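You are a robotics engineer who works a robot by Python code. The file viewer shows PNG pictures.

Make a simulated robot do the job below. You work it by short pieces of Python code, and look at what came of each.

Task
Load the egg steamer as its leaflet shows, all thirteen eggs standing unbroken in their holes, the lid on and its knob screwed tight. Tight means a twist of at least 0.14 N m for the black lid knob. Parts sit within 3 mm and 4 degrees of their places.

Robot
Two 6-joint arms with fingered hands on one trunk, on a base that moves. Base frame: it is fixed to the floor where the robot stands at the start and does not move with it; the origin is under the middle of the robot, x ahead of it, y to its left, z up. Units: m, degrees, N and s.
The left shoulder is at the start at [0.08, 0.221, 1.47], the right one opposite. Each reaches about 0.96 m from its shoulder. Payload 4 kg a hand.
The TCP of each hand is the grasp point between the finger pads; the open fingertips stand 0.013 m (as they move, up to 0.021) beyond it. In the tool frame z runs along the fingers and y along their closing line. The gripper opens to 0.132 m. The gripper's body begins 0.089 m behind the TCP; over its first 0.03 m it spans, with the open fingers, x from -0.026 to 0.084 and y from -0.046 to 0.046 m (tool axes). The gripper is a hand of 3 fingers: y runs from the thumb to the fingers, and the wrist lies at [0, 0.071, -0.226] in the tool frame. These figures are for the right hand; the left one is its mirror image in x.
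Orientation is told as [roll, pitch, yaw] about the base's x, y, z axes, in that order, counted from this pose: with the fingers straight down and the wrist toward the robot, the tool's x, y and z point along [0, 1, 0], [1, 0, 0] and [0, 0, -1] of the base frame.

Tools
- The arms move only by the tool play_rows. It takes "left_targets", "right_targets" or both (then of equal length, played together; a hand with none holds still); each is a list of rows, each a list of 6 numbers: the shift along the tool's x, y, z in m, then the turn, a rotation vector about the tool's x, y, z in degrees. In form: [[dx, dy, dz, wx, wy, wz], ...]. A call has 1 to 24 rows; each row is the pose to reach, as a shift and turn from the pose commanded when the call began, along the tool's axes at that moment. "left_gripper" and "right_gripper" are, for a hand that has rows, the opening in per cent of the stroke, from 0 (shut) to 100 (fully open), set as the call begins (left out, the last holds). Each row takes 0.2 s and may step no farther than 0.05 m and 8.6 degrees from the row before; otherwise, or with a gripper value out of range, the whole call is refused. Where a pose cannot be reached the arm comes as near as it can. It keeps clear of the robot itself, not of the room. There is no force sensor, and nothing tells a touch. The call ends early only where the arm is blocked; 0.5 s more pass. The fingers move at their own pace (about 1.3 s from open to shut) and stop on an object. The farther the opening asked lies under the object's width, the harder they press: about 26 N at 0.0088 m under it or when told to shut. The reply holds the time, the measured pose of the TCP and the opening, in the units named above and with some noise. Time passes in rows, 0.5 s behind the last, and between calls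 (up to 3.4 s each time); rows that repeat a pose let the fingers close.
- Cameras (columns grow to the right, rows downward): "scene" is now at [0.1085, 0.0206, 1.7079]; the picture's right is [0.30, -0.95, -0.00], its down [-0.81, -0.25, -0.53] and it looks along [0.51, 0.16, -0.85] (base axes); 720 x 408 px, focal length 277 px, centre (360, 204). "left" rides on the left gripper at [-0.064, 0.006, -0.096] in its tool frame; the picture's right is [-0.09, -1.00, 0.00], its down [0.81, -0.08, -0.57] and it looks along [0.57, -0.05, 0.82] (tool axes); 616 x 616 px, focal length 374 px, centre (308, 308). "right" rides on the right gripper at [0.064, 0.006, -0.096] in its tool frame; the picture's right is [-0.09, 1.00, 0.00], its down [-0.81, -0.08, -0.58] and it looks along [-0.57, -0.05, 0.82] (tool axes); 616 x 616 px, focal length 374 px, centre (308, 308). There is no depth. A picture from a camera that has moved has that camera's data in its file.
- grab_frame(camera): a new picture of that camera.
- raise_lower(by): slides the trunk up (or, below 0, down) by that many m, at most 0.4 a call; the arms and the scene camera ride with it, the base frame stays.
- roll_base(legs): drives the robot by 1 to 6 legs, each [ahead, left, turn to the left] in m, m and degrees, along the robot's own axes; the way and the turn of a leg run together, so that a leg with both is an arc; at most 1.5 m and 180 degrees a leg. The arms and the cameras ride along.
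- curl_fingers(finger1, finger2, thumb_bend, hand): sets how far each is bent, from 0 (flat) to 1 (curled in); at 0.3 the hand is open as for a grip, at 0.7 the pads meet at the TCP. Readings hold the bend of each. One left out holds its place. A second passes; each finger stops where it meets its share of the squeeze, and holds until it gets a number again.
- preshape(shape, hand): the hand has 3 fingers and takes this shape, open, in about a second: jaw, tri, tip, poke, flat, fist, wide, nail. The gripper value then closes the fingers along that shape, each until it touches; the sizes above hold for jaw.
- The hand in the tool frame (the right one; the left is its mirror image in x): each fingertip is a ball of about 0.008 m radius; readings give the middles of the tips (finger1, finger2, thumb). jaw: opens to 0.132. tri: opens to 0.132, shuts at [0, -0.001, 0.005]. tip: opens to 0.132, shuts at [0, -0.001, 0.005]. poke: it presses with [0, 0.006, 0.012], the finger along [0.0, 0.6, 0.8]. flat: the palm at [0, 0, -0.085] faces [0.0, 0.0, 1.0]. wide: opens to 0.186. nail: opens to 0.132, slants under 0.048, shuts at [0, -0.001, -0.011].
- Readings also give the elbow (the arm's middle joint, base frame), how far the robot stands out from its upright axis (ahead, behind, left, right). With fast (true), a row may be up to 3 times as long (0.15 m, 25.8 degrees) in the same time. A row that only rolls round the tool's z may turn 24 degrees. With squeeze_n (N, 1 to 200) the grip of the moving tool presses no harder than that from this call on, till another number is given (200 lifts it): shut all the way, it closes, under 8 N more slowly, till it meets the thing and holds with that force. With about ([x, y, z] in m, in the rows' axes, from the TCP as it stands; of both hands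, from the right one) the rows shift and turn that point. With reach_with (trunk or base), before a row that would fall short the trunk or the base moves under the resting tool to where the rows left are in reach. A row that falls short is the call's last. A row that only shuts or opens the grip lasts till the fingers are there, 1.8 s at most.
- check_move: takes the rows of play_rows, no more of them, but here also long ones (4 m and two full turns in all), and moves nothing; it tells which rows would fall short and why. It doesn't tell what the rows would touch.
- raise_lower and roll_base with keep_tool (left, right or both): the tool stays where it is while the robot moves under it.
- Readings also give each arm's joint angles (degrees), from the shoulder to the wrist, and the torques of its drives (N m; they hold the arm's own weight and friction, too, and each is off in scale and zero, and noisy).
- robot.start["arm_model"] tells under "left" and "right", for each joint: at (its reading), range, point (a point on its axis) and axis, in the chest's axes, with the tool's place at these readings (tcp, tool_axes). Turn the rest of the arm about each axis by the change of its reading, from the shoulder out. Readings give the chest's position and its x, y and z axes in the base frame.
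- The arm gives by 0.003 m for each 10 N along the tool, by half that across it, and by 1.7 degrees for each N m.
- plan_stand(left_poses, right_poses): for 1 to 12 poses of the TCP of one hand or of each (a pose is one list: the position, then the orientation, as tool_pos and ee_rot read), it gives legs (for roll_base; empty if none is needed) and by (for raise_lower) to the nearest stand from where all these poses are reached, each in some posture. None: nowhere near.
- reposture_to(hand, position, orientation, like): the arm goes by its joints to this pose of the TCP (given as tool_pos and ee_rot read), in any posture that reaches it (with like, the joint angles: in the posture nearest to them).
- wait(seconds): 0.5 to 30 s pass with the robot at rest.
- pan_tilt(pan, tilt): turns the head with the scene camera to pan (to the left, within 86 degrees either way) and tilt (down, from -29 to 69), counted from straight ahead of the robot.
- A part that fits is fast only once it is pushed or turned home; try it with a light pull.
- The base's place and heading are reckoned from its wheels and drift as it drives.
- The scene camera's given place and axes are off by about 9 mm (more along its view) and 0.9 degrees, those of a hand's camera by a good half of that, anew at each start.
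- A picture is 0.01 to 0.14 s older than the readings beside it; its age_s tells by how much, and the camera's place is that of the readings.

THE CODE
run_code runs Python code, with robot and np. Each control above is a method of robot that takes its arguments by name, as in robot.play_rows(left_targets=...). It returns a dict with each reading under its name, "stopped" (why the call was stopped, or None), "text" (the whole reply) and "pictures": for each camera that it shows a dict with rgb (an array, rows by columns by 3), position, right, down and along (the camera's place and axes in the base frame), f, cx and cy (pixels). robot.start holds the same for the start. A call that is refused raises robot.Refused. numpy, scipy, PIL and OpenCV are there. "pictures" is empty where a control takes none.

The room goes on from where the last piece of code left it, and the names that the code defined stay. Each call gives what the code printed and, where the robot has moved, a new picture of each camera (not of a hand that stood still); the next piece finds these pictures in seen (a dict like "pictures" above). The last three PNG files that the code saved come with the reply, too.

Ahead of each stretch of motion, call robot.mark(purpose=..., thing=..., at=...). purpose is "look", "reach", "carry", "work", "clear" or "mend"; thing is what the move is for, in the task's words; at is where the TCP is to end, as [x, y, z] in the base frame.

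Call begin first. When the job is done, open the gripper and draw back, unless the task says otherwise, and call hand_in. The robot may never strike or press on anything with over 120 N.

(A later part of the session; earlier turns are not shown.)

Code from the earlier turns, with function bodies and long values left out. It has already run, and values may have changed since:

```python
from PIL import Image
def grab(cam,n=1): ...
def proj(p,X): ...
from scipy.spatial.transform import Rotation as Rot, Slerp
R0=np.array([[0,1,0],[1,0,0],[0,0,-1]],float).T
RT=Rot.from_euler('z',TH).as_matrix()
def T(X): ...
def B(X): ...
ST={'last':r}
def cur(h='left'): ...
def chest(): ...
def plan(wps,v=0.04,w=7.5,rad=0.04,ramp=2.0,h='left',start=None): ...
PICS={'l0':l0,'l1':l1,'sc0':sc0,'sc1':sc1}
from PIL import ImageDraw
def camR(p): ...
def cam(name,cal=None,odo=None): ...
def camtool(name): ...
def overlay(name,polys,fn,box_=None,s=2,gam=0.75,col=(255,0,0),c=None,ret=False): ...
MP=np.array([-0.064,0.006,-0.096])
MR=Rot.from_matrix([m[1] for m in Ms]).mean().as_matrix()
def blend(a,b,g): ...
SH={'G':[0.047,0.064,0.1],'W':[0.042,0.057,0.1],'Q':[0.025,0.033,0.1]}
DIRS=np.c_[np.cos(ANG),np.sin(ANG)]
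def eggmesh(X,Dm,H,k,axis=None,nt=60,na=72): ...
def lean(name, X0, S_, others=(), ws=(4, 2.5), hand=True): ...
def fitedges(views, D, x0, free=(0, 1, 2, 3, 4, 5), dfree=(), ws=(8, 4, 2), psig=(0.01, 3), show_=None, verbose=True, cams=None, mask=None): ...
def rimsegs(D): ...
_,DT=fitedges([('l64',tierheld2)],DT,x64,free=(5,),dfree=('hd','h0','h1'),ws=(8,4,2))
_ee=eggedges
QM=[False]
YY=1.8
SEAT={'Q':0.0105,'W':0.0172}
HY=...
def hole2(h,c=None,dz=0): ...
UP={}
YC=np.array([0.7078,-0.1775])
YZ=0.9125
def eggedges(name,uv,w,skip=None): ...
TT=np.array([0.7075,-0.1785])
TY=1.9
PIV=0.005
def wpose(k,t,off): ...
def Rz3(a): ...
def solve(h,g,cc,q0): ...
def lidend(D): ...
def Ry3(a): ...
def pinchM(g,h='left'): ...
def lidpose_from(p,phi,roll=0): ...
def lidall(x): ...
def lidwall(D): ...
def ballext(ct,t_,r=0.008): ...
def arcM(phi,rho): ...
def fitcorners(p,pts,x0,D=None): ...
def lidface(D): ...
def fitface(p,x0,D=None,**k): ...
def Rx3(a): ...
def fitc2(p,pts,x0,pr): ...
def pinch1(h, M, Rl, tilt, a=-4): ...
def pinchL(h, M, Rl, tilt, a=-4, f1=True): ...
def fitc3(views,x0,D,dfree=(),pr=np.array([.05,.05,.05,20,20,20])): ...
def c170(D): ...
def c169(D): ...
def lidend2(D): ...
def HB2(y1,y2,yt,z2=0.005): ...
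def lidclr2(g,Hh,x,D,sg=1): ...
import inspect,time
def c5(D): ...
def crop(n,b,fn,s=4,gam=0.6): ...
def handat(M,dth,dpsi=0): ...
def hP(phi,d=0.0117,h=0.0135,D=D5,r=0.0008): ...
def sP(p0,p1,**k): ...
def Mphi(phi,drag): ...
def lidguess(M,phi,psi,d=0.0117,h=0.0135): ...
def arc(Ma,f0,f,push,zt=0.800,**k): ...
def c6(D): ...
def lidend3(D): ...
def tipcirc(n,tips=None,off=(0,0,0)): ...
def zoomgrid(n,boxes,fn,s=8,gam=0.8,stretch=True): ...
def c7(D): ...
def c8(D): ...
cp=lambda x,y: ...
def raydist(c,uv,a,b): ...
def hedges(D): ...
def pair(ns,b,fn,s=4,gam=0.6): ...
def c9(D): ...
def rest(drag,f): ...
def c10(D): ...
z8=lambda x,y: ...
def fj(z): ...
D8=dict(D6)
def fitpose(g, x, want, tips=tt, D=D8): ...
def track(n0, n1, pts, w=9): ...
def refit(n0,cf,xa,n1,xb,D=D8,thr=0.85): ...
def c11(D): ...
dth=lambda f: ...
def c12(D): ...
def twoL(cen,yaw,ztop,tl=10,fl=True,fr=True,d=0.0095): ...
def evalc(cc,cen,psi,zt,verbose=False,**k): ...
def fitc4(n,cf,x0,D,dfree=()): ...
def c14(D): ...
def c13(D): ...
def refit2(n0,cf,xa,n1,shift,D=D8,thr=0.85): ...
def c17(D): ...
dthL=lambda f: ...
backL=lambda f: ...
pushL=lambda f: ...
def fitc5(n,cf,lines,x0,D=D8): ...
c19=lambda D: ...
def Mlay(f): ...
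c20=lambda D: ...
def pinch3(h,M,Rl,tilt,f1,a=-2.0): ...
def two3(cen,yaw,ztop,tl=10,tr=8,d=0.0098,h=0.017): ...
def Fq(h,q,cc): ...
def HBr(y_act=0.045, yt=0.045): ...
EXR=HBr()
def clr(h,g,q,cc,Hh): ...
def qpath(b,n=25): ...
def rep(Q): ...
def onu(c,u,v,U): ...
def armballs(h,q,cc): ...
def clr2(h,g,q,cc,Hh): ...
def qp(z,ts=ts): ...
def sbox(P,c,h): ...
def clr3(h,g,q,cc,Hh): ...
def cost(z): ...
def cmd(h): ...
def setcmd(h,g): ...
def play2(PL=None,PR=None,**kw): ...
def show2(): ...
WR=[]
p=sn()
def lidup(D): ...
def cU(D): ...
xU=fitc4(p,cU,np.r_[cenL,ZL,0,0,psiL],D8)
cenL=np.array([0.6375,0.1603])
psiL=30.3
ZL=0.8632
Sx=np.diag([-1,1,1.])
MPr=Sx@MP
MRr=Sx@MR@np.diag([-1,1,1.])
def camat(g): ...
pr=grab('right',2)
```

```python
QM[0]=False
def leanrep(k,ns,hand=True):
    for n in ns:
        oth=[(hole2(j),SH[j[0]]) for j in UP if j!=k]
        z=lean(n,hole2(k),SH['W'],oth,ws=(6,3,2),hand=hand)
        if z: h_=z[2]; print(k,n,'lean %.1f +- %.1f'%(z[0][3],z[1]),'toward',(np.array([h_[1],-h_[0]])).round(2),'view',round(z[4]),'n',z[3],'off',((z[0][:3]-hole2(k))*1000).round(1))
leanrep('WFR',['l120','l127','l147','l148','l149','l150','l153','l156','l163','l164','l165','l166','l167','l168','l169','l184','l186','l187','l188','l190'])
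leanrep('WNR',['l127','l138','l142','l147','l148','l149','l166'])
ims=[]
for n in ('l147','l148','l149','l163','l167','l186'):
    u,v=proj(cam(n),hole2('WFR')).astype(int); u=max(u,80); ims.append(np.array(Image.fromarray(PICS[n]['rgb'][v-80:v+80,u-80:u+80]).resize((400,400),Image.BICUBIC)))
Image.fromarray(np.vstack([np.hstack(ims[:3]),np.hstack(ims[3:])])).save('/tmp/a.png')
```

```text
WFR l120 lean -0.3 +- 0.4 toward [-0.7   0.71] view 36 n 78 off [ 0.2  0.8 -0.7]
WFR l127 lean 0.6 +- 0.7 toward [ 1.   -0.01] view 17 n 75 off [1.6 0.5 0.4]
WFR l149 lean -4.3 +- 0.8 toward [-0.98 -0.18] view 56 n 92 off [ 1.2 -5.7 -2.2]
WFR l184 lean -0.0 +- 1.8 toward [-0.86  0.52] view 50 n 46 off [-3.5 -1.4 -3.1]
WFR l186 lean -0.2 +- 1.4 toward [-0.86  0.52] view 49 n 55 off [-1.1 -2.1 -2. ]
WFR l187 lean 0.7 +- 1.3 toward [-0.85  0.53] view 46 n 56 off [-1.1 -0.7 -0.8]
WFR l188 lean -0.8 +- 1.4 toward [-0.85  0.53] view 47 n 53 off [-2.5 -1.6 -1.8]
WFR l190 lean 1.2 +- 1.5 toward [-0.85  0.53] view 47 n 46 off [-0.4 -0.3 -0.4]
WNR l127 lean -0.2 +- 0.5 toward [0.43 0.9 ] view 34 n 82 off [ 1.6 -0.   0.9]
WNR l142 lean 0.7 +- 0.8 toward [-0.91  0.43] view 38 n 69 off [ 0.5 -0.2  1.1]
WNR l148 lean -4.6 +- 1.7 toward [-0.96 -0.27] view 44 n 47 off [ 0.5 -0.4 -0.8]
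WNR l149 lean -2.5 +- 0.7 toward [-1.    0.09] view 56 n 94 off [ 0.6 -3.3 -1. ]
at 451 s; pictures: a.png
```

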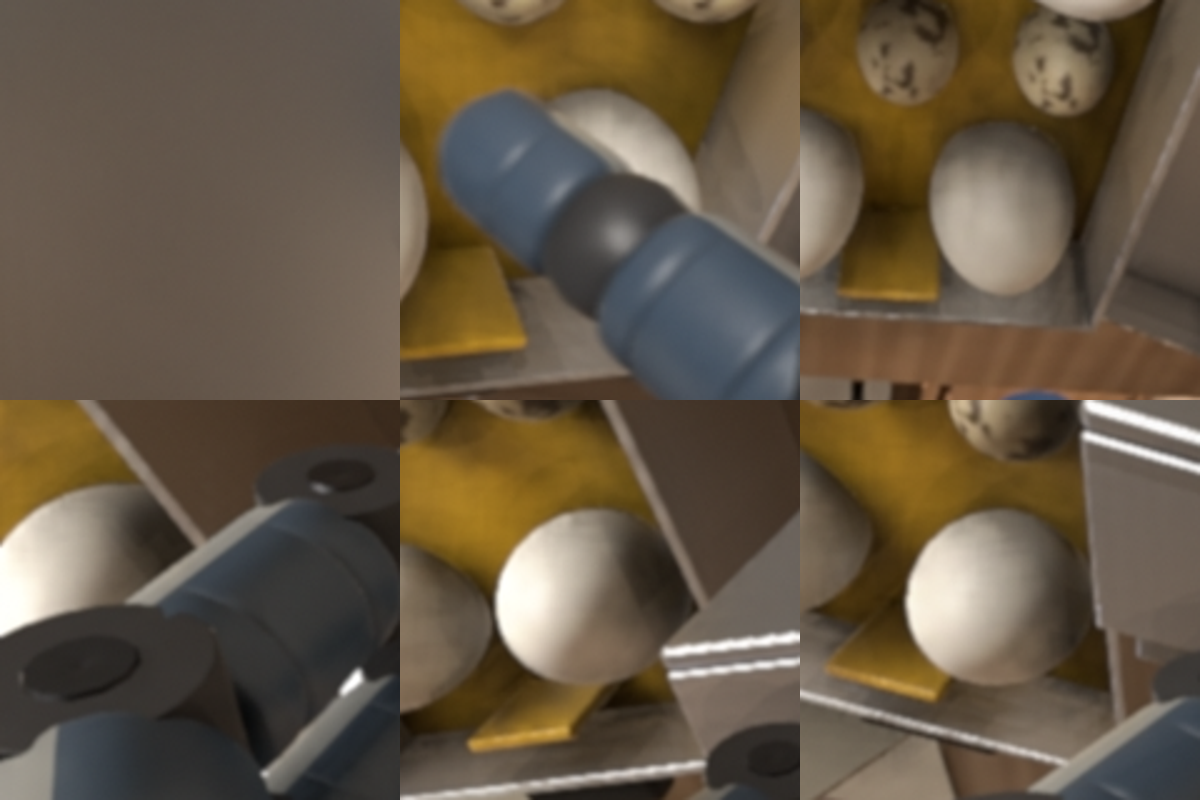

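```python
CALR=np.zeros(6); NR=[0]
_cam0=globals().get('_cam0',cam)
def cam(name,cal=None,odo=None):
    if name[0]!='r': return _cam0(name,cal,odo)
    p=PICS[name]; cal=CALR if cal is None else cal; R=camR(p); o=np.array(p['position'],float)+R@cal[:3]; R=R@Rot.from_rotvec(np.radians(cal[3:])).as_matrix(); o=RT.T@o; R=RT.T@R
    return dict(position=o,right=R[:,0],down=R[:,1],along=R[:,2],f=p['f'],cx=p['cx'],cy=p['cy'])
def snr(n=4):
    NR[0]+=1; name='r%d'%NR[0]; robot.grab_frame(camera='right'); p=grab('right',n); R=camR(p)@MRr.T; pc=(np.array(p['position'])-R@MPr,R)
    est=blend(pc,cur('right'),0.4); p['raw']=(p['position'],camR(p)); p['tool']=est; Rc=est[1]@MRr
    p['position']=est[0]+est[1]@MPr; p['right'],p['down'],p['along']=Rc.T; p['tips']=ST['last']['right_fingertips']; PICS[name]=p; return name
def handmask(name,uv,tips=None,mar=4):
    tips=np.array(tips if tips is not None else PICS[name]['tips']); y1,y2=tips[0,1],tips[1,1]
    Hh=HB2(min(y1,y2),max(y1,y2),-tips[2,1])[:63].copy()
    if (y1>y2)==(name[0]=='l'): Hh[:,0]*=-1
    ct=camtool(name); q=proj(ct,Hh[:,:3]); d=(Hh[:,:3]-ct['position'])@ct['along']; rr=373.7*Hh[:,3]/np.maximum(d,0.01)*1.12+mar
    return (np.linalg.norm(uv[:,None]-q[None],axis=2)<rr[None])[:,d>0.02].any(1)
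ST['cmdR']=blend(ST['cmdR'],cur('right'),0.85)
cc=chest(); qn=np.array(ST['last']['right_joint angles'])
def RV(yaw,out=0,az=0):
    # hand down with this yaw, its fingers swung by `out` degrees toward azimuth az
    ax=np.array([np.sin(np.radians(az)),-np.cos(np.radians(az)),0]); return RT@Rot.from_rotvec(ax*np.radians(out)).as_matrix()@Rz3(yaw)@R0
for nm,g in (('B',(B([0.805,-0.265,0.985]),RV(-108,14,30))),('B2',(B([0.81,-0.275,0.975]),RV(-115,18,40))),('B3',(B([0.815,-0.255,0.985]),RV(-100,20,20))),('A',(B([0.715,-0.325,0.975]),RV(-165,8,70))),('A2',(B([0.70,-0.31,0.985]),RV(-172,12,70)))):
    q,e,cl=solve('right',g,cc,[-10,40,0,60,10,-90,110]); c_=camat(g); o=[]
    for k in ('WFR','WNR','WFL','WNL'):
        X=UP[k]+[0,0,0.003]; d=X-c_['position']; o.append('%s d%.2f az%d el%d (%d,%d)'%(k,np.linalg.norm(d),np.degrees(np.arctan2(d[1],d[0])),np.degrees(np.arcsin(-d[2]/np.linalg.norm(d))),*proj(c_,X)))
    print(nm,q.round(0),round(e,1),clr2('right',g,q,cc,EXR).round(3),' | '.join(o))
```

```text
B [-12.  55.   0.  33.  50. -76.  88.] 0.0 [0.091 0.004 0.176 0.249] WFR d0.20 az146 el51 (320,377) | WNR d0.24 az158 el41 (364,465) | WFL d0.26 az119 el36 (151,419) | WNL d0.29 az132 el32 (203,490)
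B2 [-10.  55.   0.  30.  56. -71.  88.] 0.0 [ 0.078 -0.001  0.198  0.226] WFR d0.20 az137 el46 (329,399) | WNR d0.23 az151 el36 (385,486) | WFL d0.27 az116 el31 (178,438) | WNL d0.30 az129 el27 (233,505)
B3 [-13.  53.   0.  37.  51. -77.  78.] 0.0 [0.081 0.011 0.183 0.257] WFR d0.20 az153 el55 (324,411) | WNR d0.24 az163 el43 (353,512) | WFL d0.25 az122 el39 (134,435) | WNL d0.29 az135 el34 (173,521)
A [ -9.  33.   0.  74.  25. -70. 154.] 0.0 [0.061 0.011 0.184 0.234] WFR d0.21 az82 el38 (238,361) | WNR d0.21 az105 el37 (353,377) | WFL d0.31 az86 el24 (237,458) | WNL d0.31 az99 el24 (320,469)
A2 [-10.  30.   0.  81.  23. -70. 164.] 0.0 [0.058 0.012 0.185 0.242] WFR d0.21 az73 el39 (235,321) | WNR d0.21 az97 el40 (351,329) | WFL d0.31 az81 el25 (255,421) | WNL d0.30 az94 el26 (337,427)
at 451 s; pictures: none, as the robot has not moved
```

```python
gB=(B([0.808,-0.272,0.993]),RV(-112,16,35)); gA=(B([0.712,-0.325,0.985]),RV(-166,8,70))
def qline(h,qa,qb,ga,gb,n=12,bump=0.0):
    fa=Fq(h,qa,cc); fb=Fq(h,qb,cc); W=[]
    da,db=ga[0]-fa[0],gb[0]-fb[0]; ra,rb=[Rot.from_matrix(g[1]@f[1].T).as_rotvec() for g,f in((ga,fa),(gb,fb))]
    for t in np.linspace(0,1,n+1)[1:]:
        g=Fq(h,qa+(qb-qa)*t,cc); W.append((g[0]+da*(1-t)+db*t+[0,0,bump*np.sin(np.pi*t)],Rot.from_rotvec(ra*(1-t)+rb*t).as_matrix()@g[1]))
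    W[-1]=gb; return W
def chk(h,P,Hh):
    q=np.array(ST['last'][h+'_joint angles'],float); C=[];E=0;Q=[]
    for g in P: q,e,_=solve(h,g,cc,q); E=max(E,e); C.append(clr3(h,g,q,cc,Hh)); Q.append(q)
    Q=np.array(Q); print(h,'rows',len(P),'err',round(E,1),'clear (leaflet, steamer, top shelf, side shelves)',np.min(C,0).round(3),'at',np.argmin(C,0),'qmin',Q.min(0).round(0),'qmax',Q.max(0).round(0)); return q
qB,e,_=solve('right',gB,cc,[-10,50,0,40,50,-75,88])
PR=plan(qline('right',qn,qB,ST['cmdR'],gB,bump=0.03),v=0.035,w=7,rad=0.005,ramp=2.5,start=ST['cmdR']); chk('right',PR,EXR)
gl,gr=two3(cenL,psiL,ZL+0.12); PL=plan([gl],v=0.002,w=1,start=ST['cmd'])
robot.mark(purpose='look',thing='white eggs',at=[float(a) for a in gB[0]])
r=play2(PL,PR,left_gripper=48.0)
n=snr(6); print(n); Image.fromarray((255*(PICS[n]['rgb']/255.)**0.7).astype(np.uint8)).resize((1232,1232),Image.BICUBIC).save('/tmp/a.png')
```

```text
right rows 16 err 0.0 clear (leaflet, steamer, top shelf, side shelves) [0.07  0.011 0.08  0.098] at [ 0 15  6  2] qmin [ -11.   26.    0.   36.  -11. -112.   61.] qmax [ -6.  54.   0. 112.  53. -75.  91.]
l [0.5825 0.2589 0.9743] m-c [-1.5  0.7 -1.8] [ 0.1  0.  -0.2] q [  40   -8    0  132   -7  -87 -155] tq [-0.6, 5.64, -0.31, 6.29, -0.03, 0.38, -0.02] w 0.0629 [0.51, 0.51, 0.51] [[-0.0121, 0.0402, 0.0049], [0.0116, 0.0402, 0.0052], [0.0001, -0.0396, 0.0037]]
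r [ 0.8095 -0.2749  0.9946] m-c [ 1.5 -2.9  1.6] [-0.   0.1 -0. ] q [-11  54   0  37  52 -76  91] tq [-1.52, 32.81, 0.54, 7.14, 0.52, 0.21, 0.08] w 0.1251 [0.04, 0.52, 0.52] [[0.0118, 0.0998, -0.0102], [-0.0118, 0.0381, 0.0058], [-0.0002, -0.0397, 0.0035]]
t 454.6 chest [0.0903, -0.0066, 1.4227]
r1
at 455 s; pictures: scene, right, left, a.png
```

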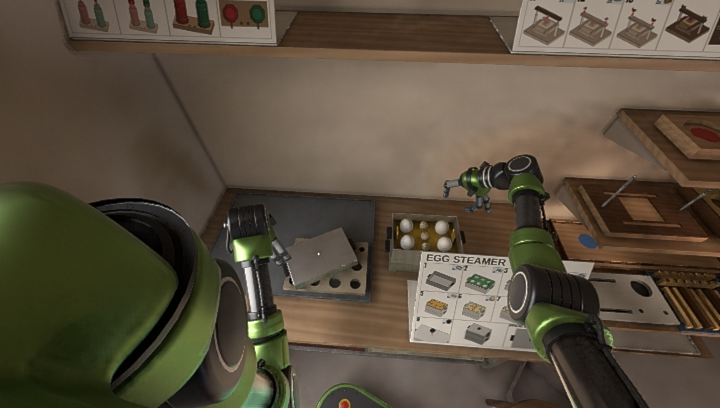

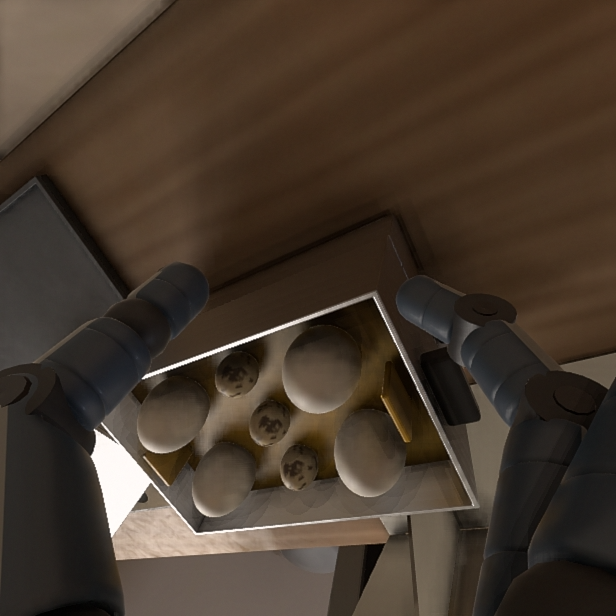

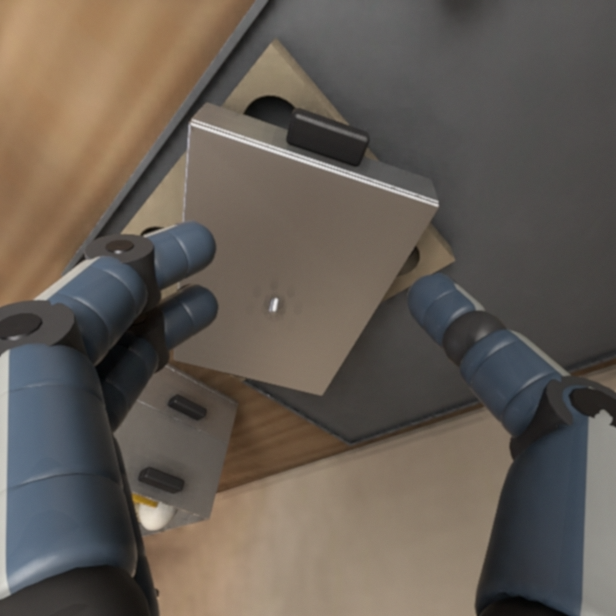

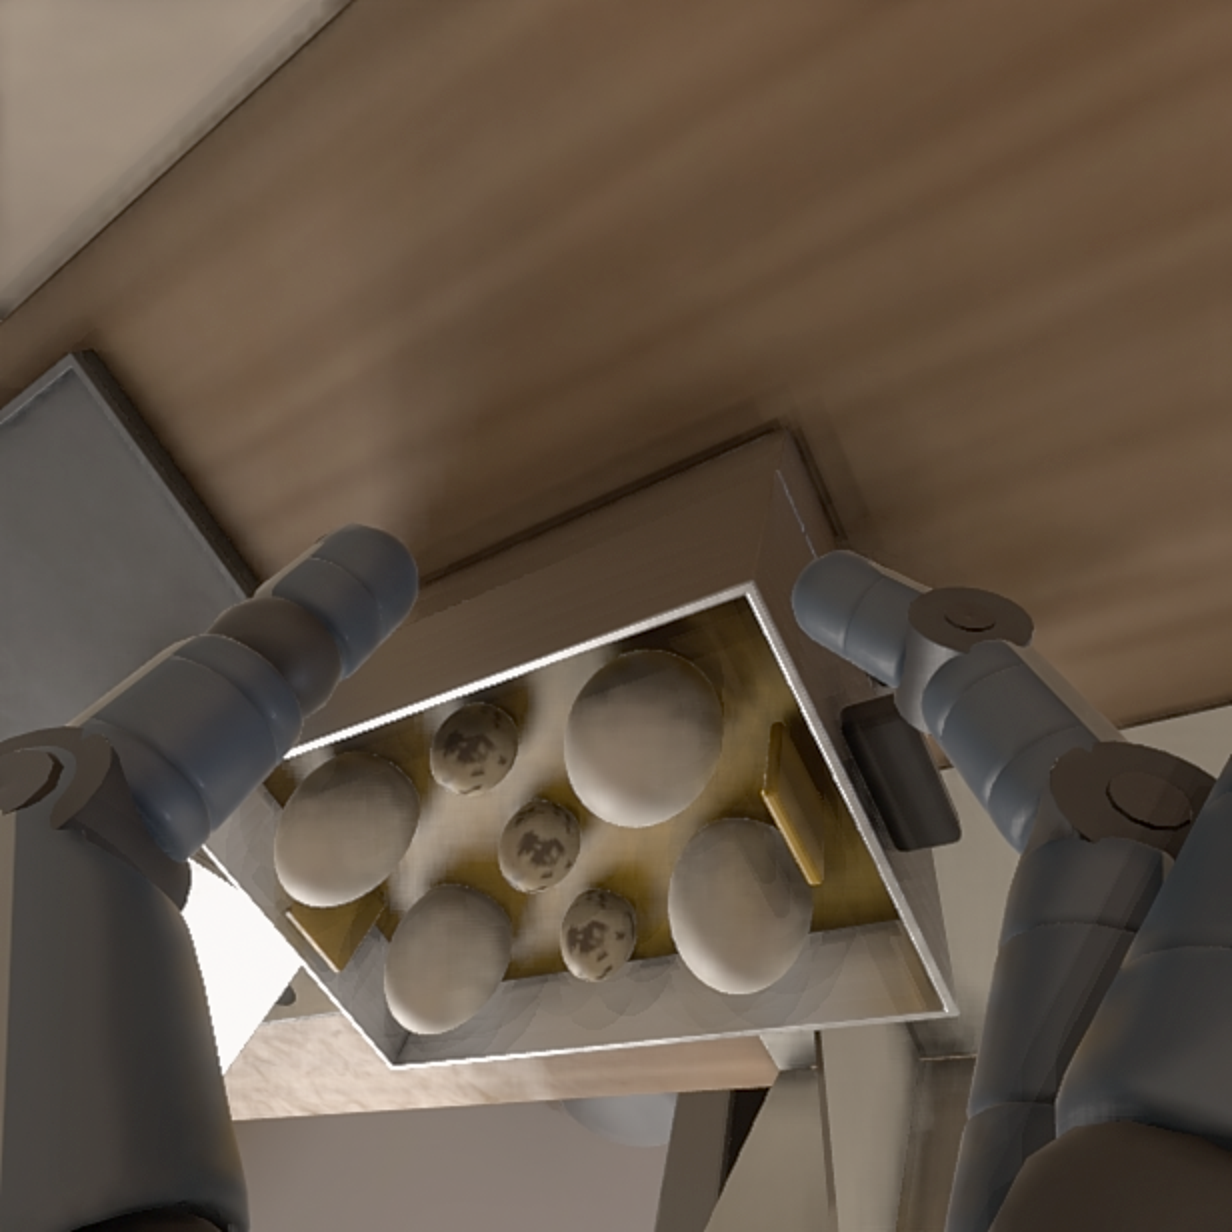

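```python
DTi=dict(W=0.1425,L=0.2135,t=0.0025); print(DT)
def rimout(D):
    w,l=D['W']/2,D['L']/2
    return [((w,-l,0),(w,l,0),(1,0,0),-1),((-w,-l,0),(-w,l,0),(-1,0,0),-1),((-w,-l,0),(w,-l,0),(0,-1,0),-1),((-w,l,0),(w,l,0),(0,1,0),-1)]
cR=lambda D:[((D['W']/2,-D['L']/2,0),(376.5,290.8)),((-D['W']/2,-D['L']/2,0),(479.5,508.3)),((-D['W']/2,D['L']/2,0),(195.5,534))]
xT0=np.r_[TT,0.941,0,0,TY]
x_,_=fitc3([('r1',cR)],xT0,DTi,pr=np.array([.01,.01,.01,1,1,1]))
xr1,D_=fitedges([('r1',rimsegs)],DTi,x_,ws=(3,2,1.5),psig=(0.005,1),dfree=('t',),show_='/tmp/a.png')
def leanshow(k,n,fn=None,X0=None,ws=(6,3,2),S_=None):
    oth=[(hole2(j)+dX,SH[j[0]]) for j in UP if j!=k]; S_=S_ or SH[k[0]]
    z=lean(n,hole2(k)+dX if X0 is None else X0,S_,oth,ws=ws)
    if not z: print(k,'no fit'); return None
    h_=z[2]; print(k,n,'lean %.1f +- %.1f'%(z[0][3],z[1]),'toward',(np.array([h_[1],-h_[0]])).round(2),'view',round(z[4]),'n',z[3],'off',((z[0][:3]-hole2(k)-dX)*1000).round(1))
    c=cam(n); uv=proj(c,eggmesh(np.zeros(3),*S_,nt=44,na=60)@Rot.from_rotvec(h_*np.radians(z[0][3])).as_matrix().T+z[0][:3]); d=uv@DIRS.T; sil=uv[d.argmax(0)]; hh=d.max(0)
    h,g=eggedges(n,sil,2); u,v=sil.mean(0).astype(int); R_=55 if k[0]=='W' else 35; bx=(u-R_,v-R_,u+R_,v+R_); s_=420/(2*R_); im=overlay(n,[],None,box_=bx,s=s_,gam=0.7,ret=True); dr=ImageDraw.Draw(im)
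    dr.line([tuple(a) for a in (np.r_[sil,sil[:1]]-bx[:2])*s_],fill=(255,0,0))
    for a in ((sil+DIRS*(h-hh)[:,None]-bx[:2])*s_)[g]: dr.ellipse([a[0]-1.5,a[1]-1.5,a[0]+1.5,a[1]+1.5],outline=(0,255,0))
    return z,im.resize((420,420))
dX=xr1[:3]-xT0[:3]; ims=[]
for k in ('WFR','WNR','WFL','WNL','QF','QM','QN'):
    o=leanshow(k,'r1')
    if o: ims.append(np.array(o[1]))
ims+=[np.zeros_like(ims[0])]*(8-len(ims)); Image.fromarray(np.vstack([np.hstack(ims[:4]),np.hstack(ims[4:])])).save('/tmp/b.png')
```

```text
{'W': np.float64(0.14349835273446637), 'L': np.float64(0.21309790121075814), 't': np.float64(0.004003721228160167), 'H': np.float64(0.08441916200037784), 'sp': np.float64(0.0032542252517659817), 'Hs': 0.091, 'hw': 0.022, 'hd': np.float64(0.018459861728614538), 'h0': np.float64(0.010305856008939738), 'h1': np.float64(0.018346034460338397)}
[ 0.7118 -0.1784  0.9448 -0.1061 -0.5791  1.5101] [ 0.1 -0.2 -0.4  0.2  0.4  0.2  0.4  0.   0.4 -0.1 -0.6 -0.4]
pose [ 0.7118 -0.1786  0.945 ] [ 0.1  -0.41  1.76] {'t': 0.0029} sd [0.0003 0.0002 0.0003 0.0779 0.1613 0.0679 0.0001]
    [(24, 0.1), (24, 0.0), (24, -0.2), (24, -0.1), (13, 1.1), (14, 0.2), (11, -0.3), (14, -0.2)]
WFR r1 lean 4.6 +- 1.0 toward [0.65 0.76] view 39 n 91 off [ 1.4 -0.3 -0. ]
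WNR r1 lean 0.0 +- 0.7 toward [0.45 0.89] view 48 n 81 off [-0.7  1.3 -3.4]
WFL r1 lean -4.9 +- 1.0 toward [0.89 0.45] view 54 n 61 off [ 0.1 -1.2 -0. ]
WNL r1 lean 1.4 +- 0.8 toward [0.77 0.64] view 58 n 85 off [-0.1 -0.5 -2. ]
QF r1 lean 6.1 +- 1.4 toward [0.85 0.53] view 45 n 92 off [-0.6  1.6 -4.4]
QM r1 lean 4.5 +- 1.5 toward [0.73 0.68] view 49 n 83 off [-0.9  1.4 -4.8]
QN r1 lean 6.0 +- 1.7 toward [0.63 0.78] view 53 n 70 off [ 2.6 -2.3 -1.2]
at 455 s; pictures: a.png, b.png
```

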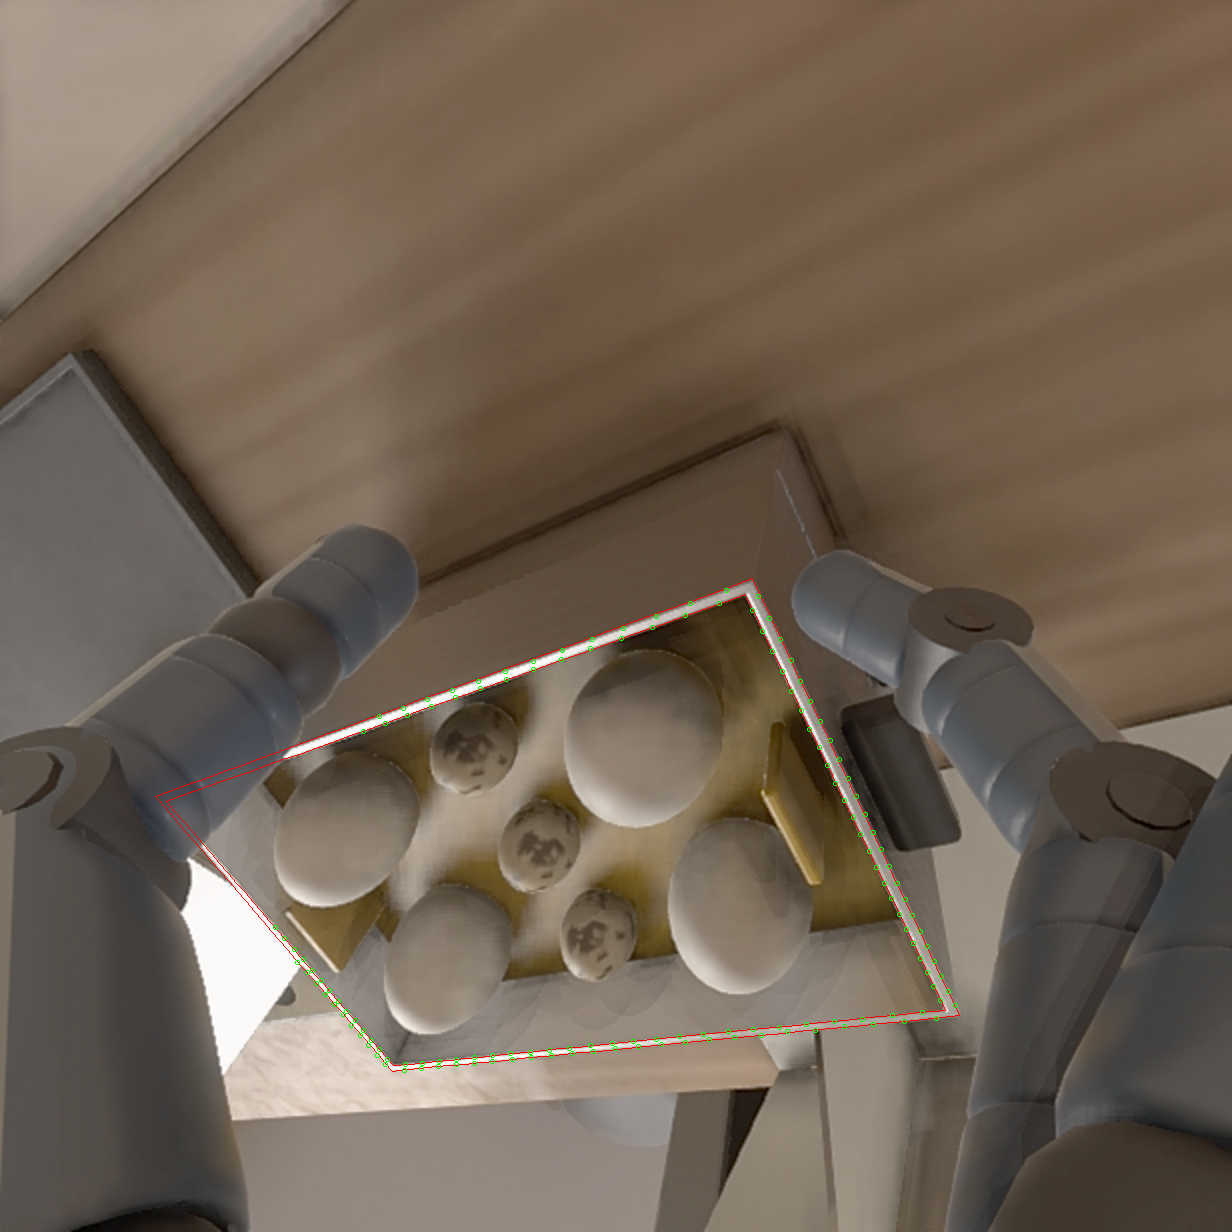

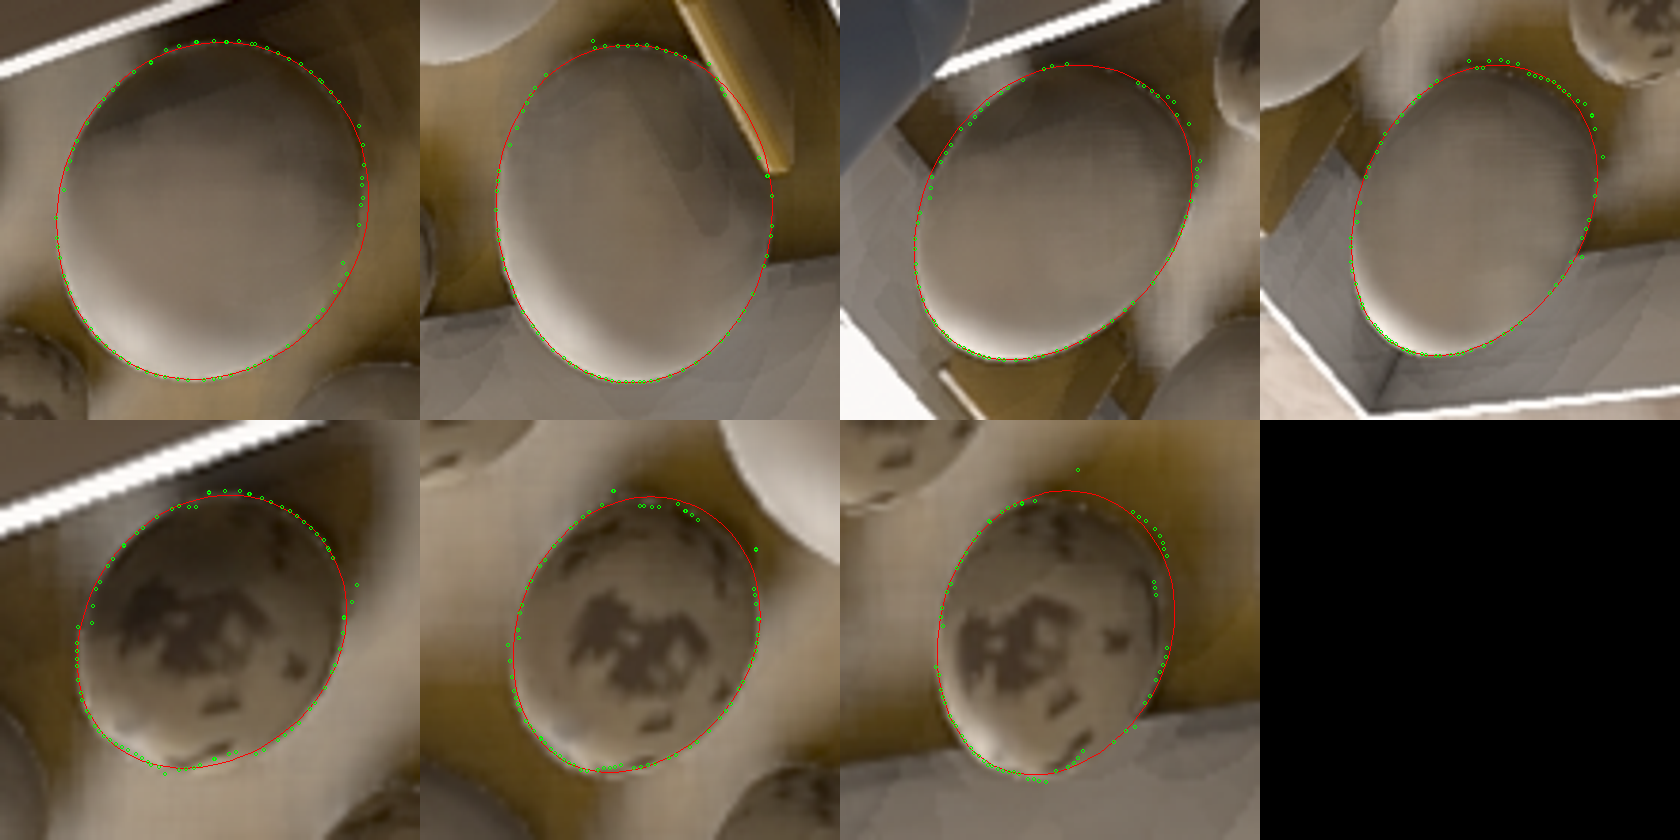

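```python
ST['cmdR']=blend(ST['cmdR'],cur('right'),0.6); cc=chest()
PR=plan([gA],v=0.02,w=6,ramp=2.5,start=ST['cmdR']); chk('right',PR,EXR)
robot.mark(purpose='look',thing='white eggs',at=[float(a) for a in gA[0]])
r=play2(None,PR)
n=snr(8); print(n); Image.fromarray((255*(PICS[n]['rgb']/255.)**0.7).astype(np.uint8)).resize((1232,1232),Image.BICUBIC).save('/tmp/a.png')
```

```text
right rows 12 err 0.0 clear (leaflet, steamer, top shelf, side shelves) [0.04  0.013 0.171 0.234] at [11  0  4 11] qmin [-11.  33.   0.  38.  24. -75.  93.] qmax [-10.  53.   0.  77.  52. -71. 156.]
l [0.5825 0.2588 0.9744] m-c [-1.5  0.6 -1.7] [ 0.1  0.  -0.2] q [  40   -8    0  132   -7  -87 -155] tq [-0.79, 5.28, -0.39, 6.31, 0.02, 0.42, 0.0] w 0.0629 [0.51, 0.51, 0.51] [[-0.0121, 0.0402, 0.0049], [0.0116, 0.0402, 0.0052], [0.0001, -0.0396, 0.0037]]
r [ 0.7131 -0.3242  0.985 ] m-c [1.1 0.8 0. ] [-0.1  0.1 -0.3] q [-10  32   0  78  24 -71 157] tq [-1.72, 26.74, 0.8, 7.79, 0.03, 0.43, 0.12] w 0.1251 [0.04, 0.52, 0.52] [[0.0118, 0.0998, -0.0102], [-0.0118, 0.0381, 0.0058], [-0.0002, -0.0397, 0.0035]]
t 457.6 chest [0.0901, -0.006, 1.4222]
r2
at 458 s; pictures: scene, right, a.png
```

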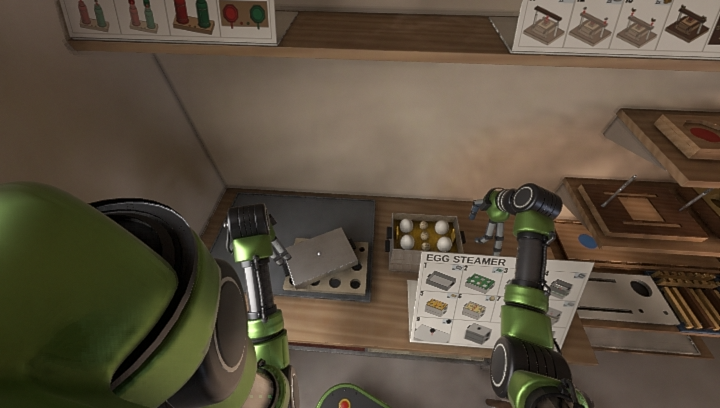

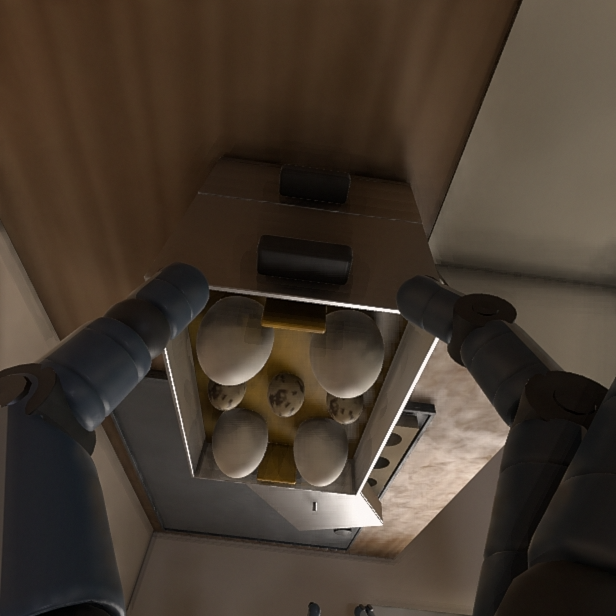

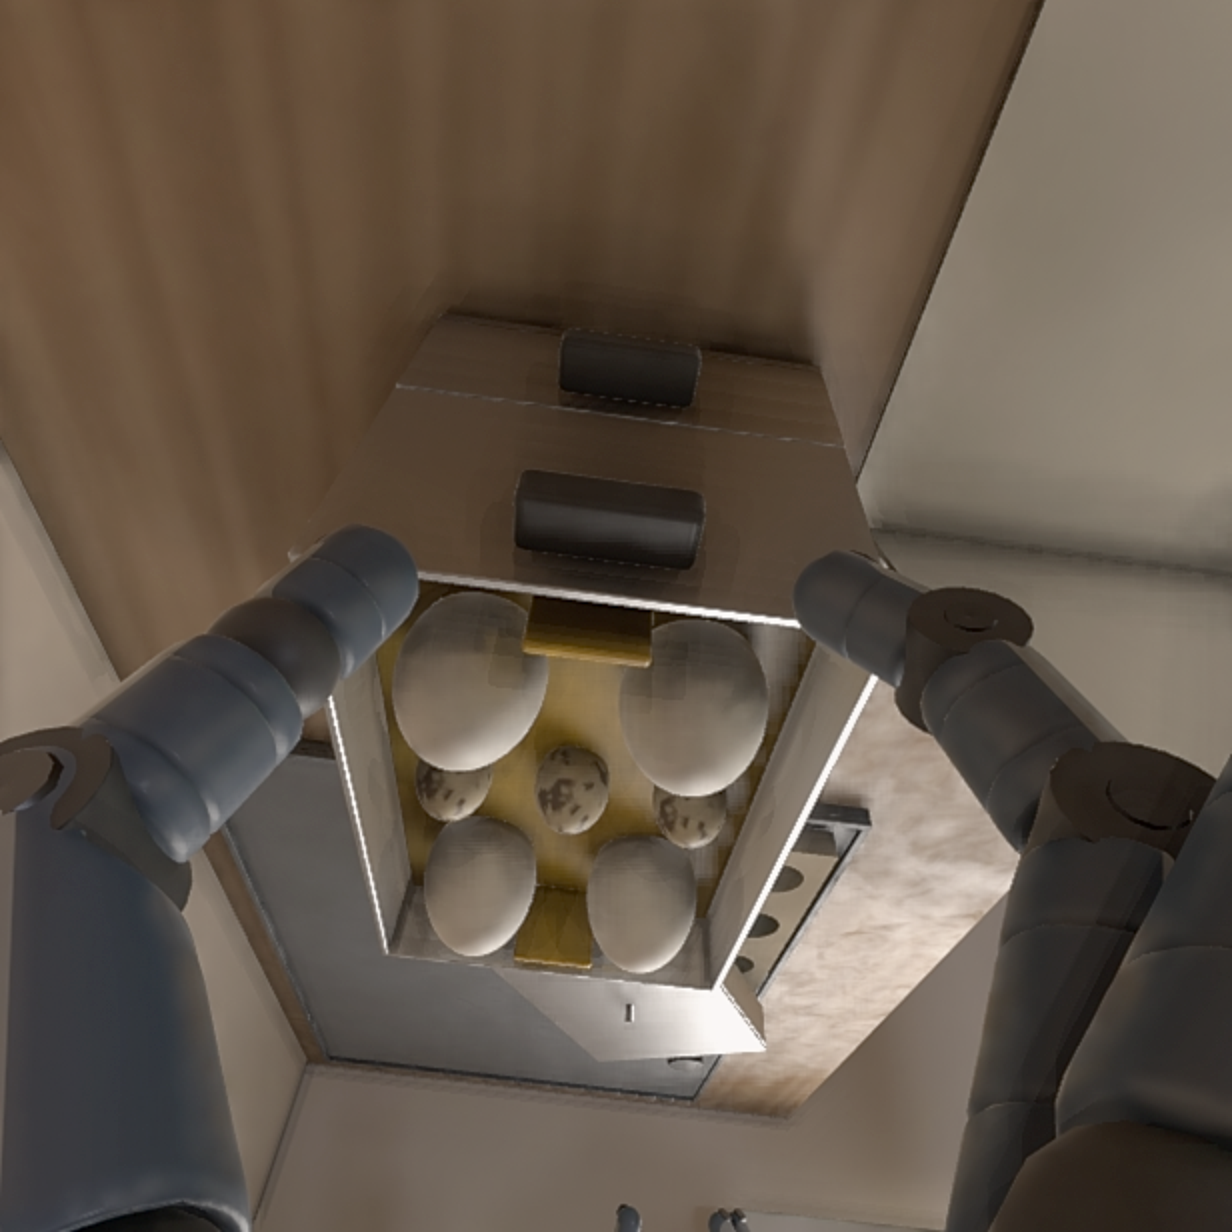

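```python
xr2,D_=fitedges([('r2',rimsegs)],dict(DTi,t=0.003),np.r_[xT0[:3]+[0.001,-0.004,0.004],xT0[3:]],ws=(7,4,2,1.5),psig=(0.005,1),show_='/tmp/c.png')
def chroma(n,b,s=5):
    f=PICS[n]['f32'][b[1]:b[3],b[0]:b[2]]+2.0; a=np.log(f[...,2]/f[...,0]); a=np.clip((a+1.2)/1.1,0,1)
    return np.array(Image.fromarray((255*a).astype(np.uint8)).resize(((b[2]-b[0])*s,(b[3]-b[1])*s),Image.BICUBIC))
Image.fromarray(chroma('r1',(125,310,425,530),4)).save('/tmp/a.png'); Image.fromarray(chroma('r2',(180,285,410,500),5)).save('/tmp/b.png')
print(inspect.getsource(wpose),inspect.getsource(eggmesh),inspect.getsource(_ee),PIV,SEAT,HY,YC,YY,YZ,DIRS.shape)
```

```text
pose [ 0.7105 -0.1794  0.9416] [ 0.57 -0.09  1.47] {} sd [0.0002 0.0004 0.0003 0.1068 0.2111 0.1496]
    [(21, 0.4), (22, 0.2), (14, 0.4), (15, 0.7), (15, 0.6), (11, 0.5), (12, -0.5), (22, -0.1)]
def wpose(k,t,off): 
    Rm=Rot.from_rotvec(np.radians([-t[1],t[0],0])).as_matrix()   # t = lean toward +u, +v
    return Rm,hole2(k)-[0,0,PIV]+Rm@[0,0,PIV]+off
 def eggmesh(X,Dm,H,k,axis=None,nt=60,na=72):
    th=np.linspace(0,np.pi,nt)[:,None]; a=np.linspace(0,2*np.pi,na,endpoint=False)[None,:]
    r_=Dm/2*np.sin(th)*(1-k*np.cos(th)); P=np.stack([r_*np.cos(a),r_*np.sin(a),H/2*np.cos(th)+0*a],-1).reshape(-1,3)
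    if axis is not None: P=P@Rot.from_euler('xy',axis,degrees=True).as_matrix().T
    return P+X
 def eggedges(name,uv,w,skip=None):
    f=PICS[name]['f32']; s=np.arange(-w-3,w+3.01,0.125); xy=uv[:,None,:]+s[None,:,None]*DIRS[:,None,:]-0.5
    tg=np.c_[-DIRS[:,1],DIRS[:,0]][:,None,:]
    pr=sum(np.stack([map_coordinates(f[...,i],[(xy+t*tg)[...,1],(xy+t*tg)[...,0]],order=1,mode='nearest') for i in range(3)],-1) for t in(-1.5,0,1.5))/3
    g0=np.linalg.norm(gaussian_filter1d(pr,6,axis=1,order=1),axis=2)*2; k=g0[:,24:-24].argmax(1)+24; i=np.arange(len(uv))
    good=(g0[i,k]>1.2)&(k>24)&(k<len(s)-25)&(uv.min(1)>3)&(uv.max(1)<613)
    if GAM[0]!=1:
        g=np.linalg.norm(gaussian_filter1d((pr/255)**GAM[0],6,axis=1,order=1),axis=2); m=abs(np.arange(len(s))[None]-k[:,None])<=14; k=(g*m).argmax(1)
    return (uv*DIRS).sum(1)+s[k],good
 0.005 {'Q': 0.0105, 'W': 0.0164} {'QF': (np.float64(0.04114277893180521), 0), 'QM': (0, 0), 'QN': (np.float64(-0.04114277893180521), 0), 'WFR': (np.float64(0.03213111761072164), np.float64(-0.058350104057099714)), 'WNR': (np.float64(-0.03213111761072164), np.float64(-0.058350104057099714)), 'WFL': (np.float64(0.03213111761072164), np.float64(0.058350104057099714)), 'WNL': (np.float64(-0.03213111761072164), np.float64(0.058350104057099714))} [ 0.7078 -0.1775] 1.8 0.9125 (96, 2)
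at 458 s; pictures: c.png, a.png, b.png
```

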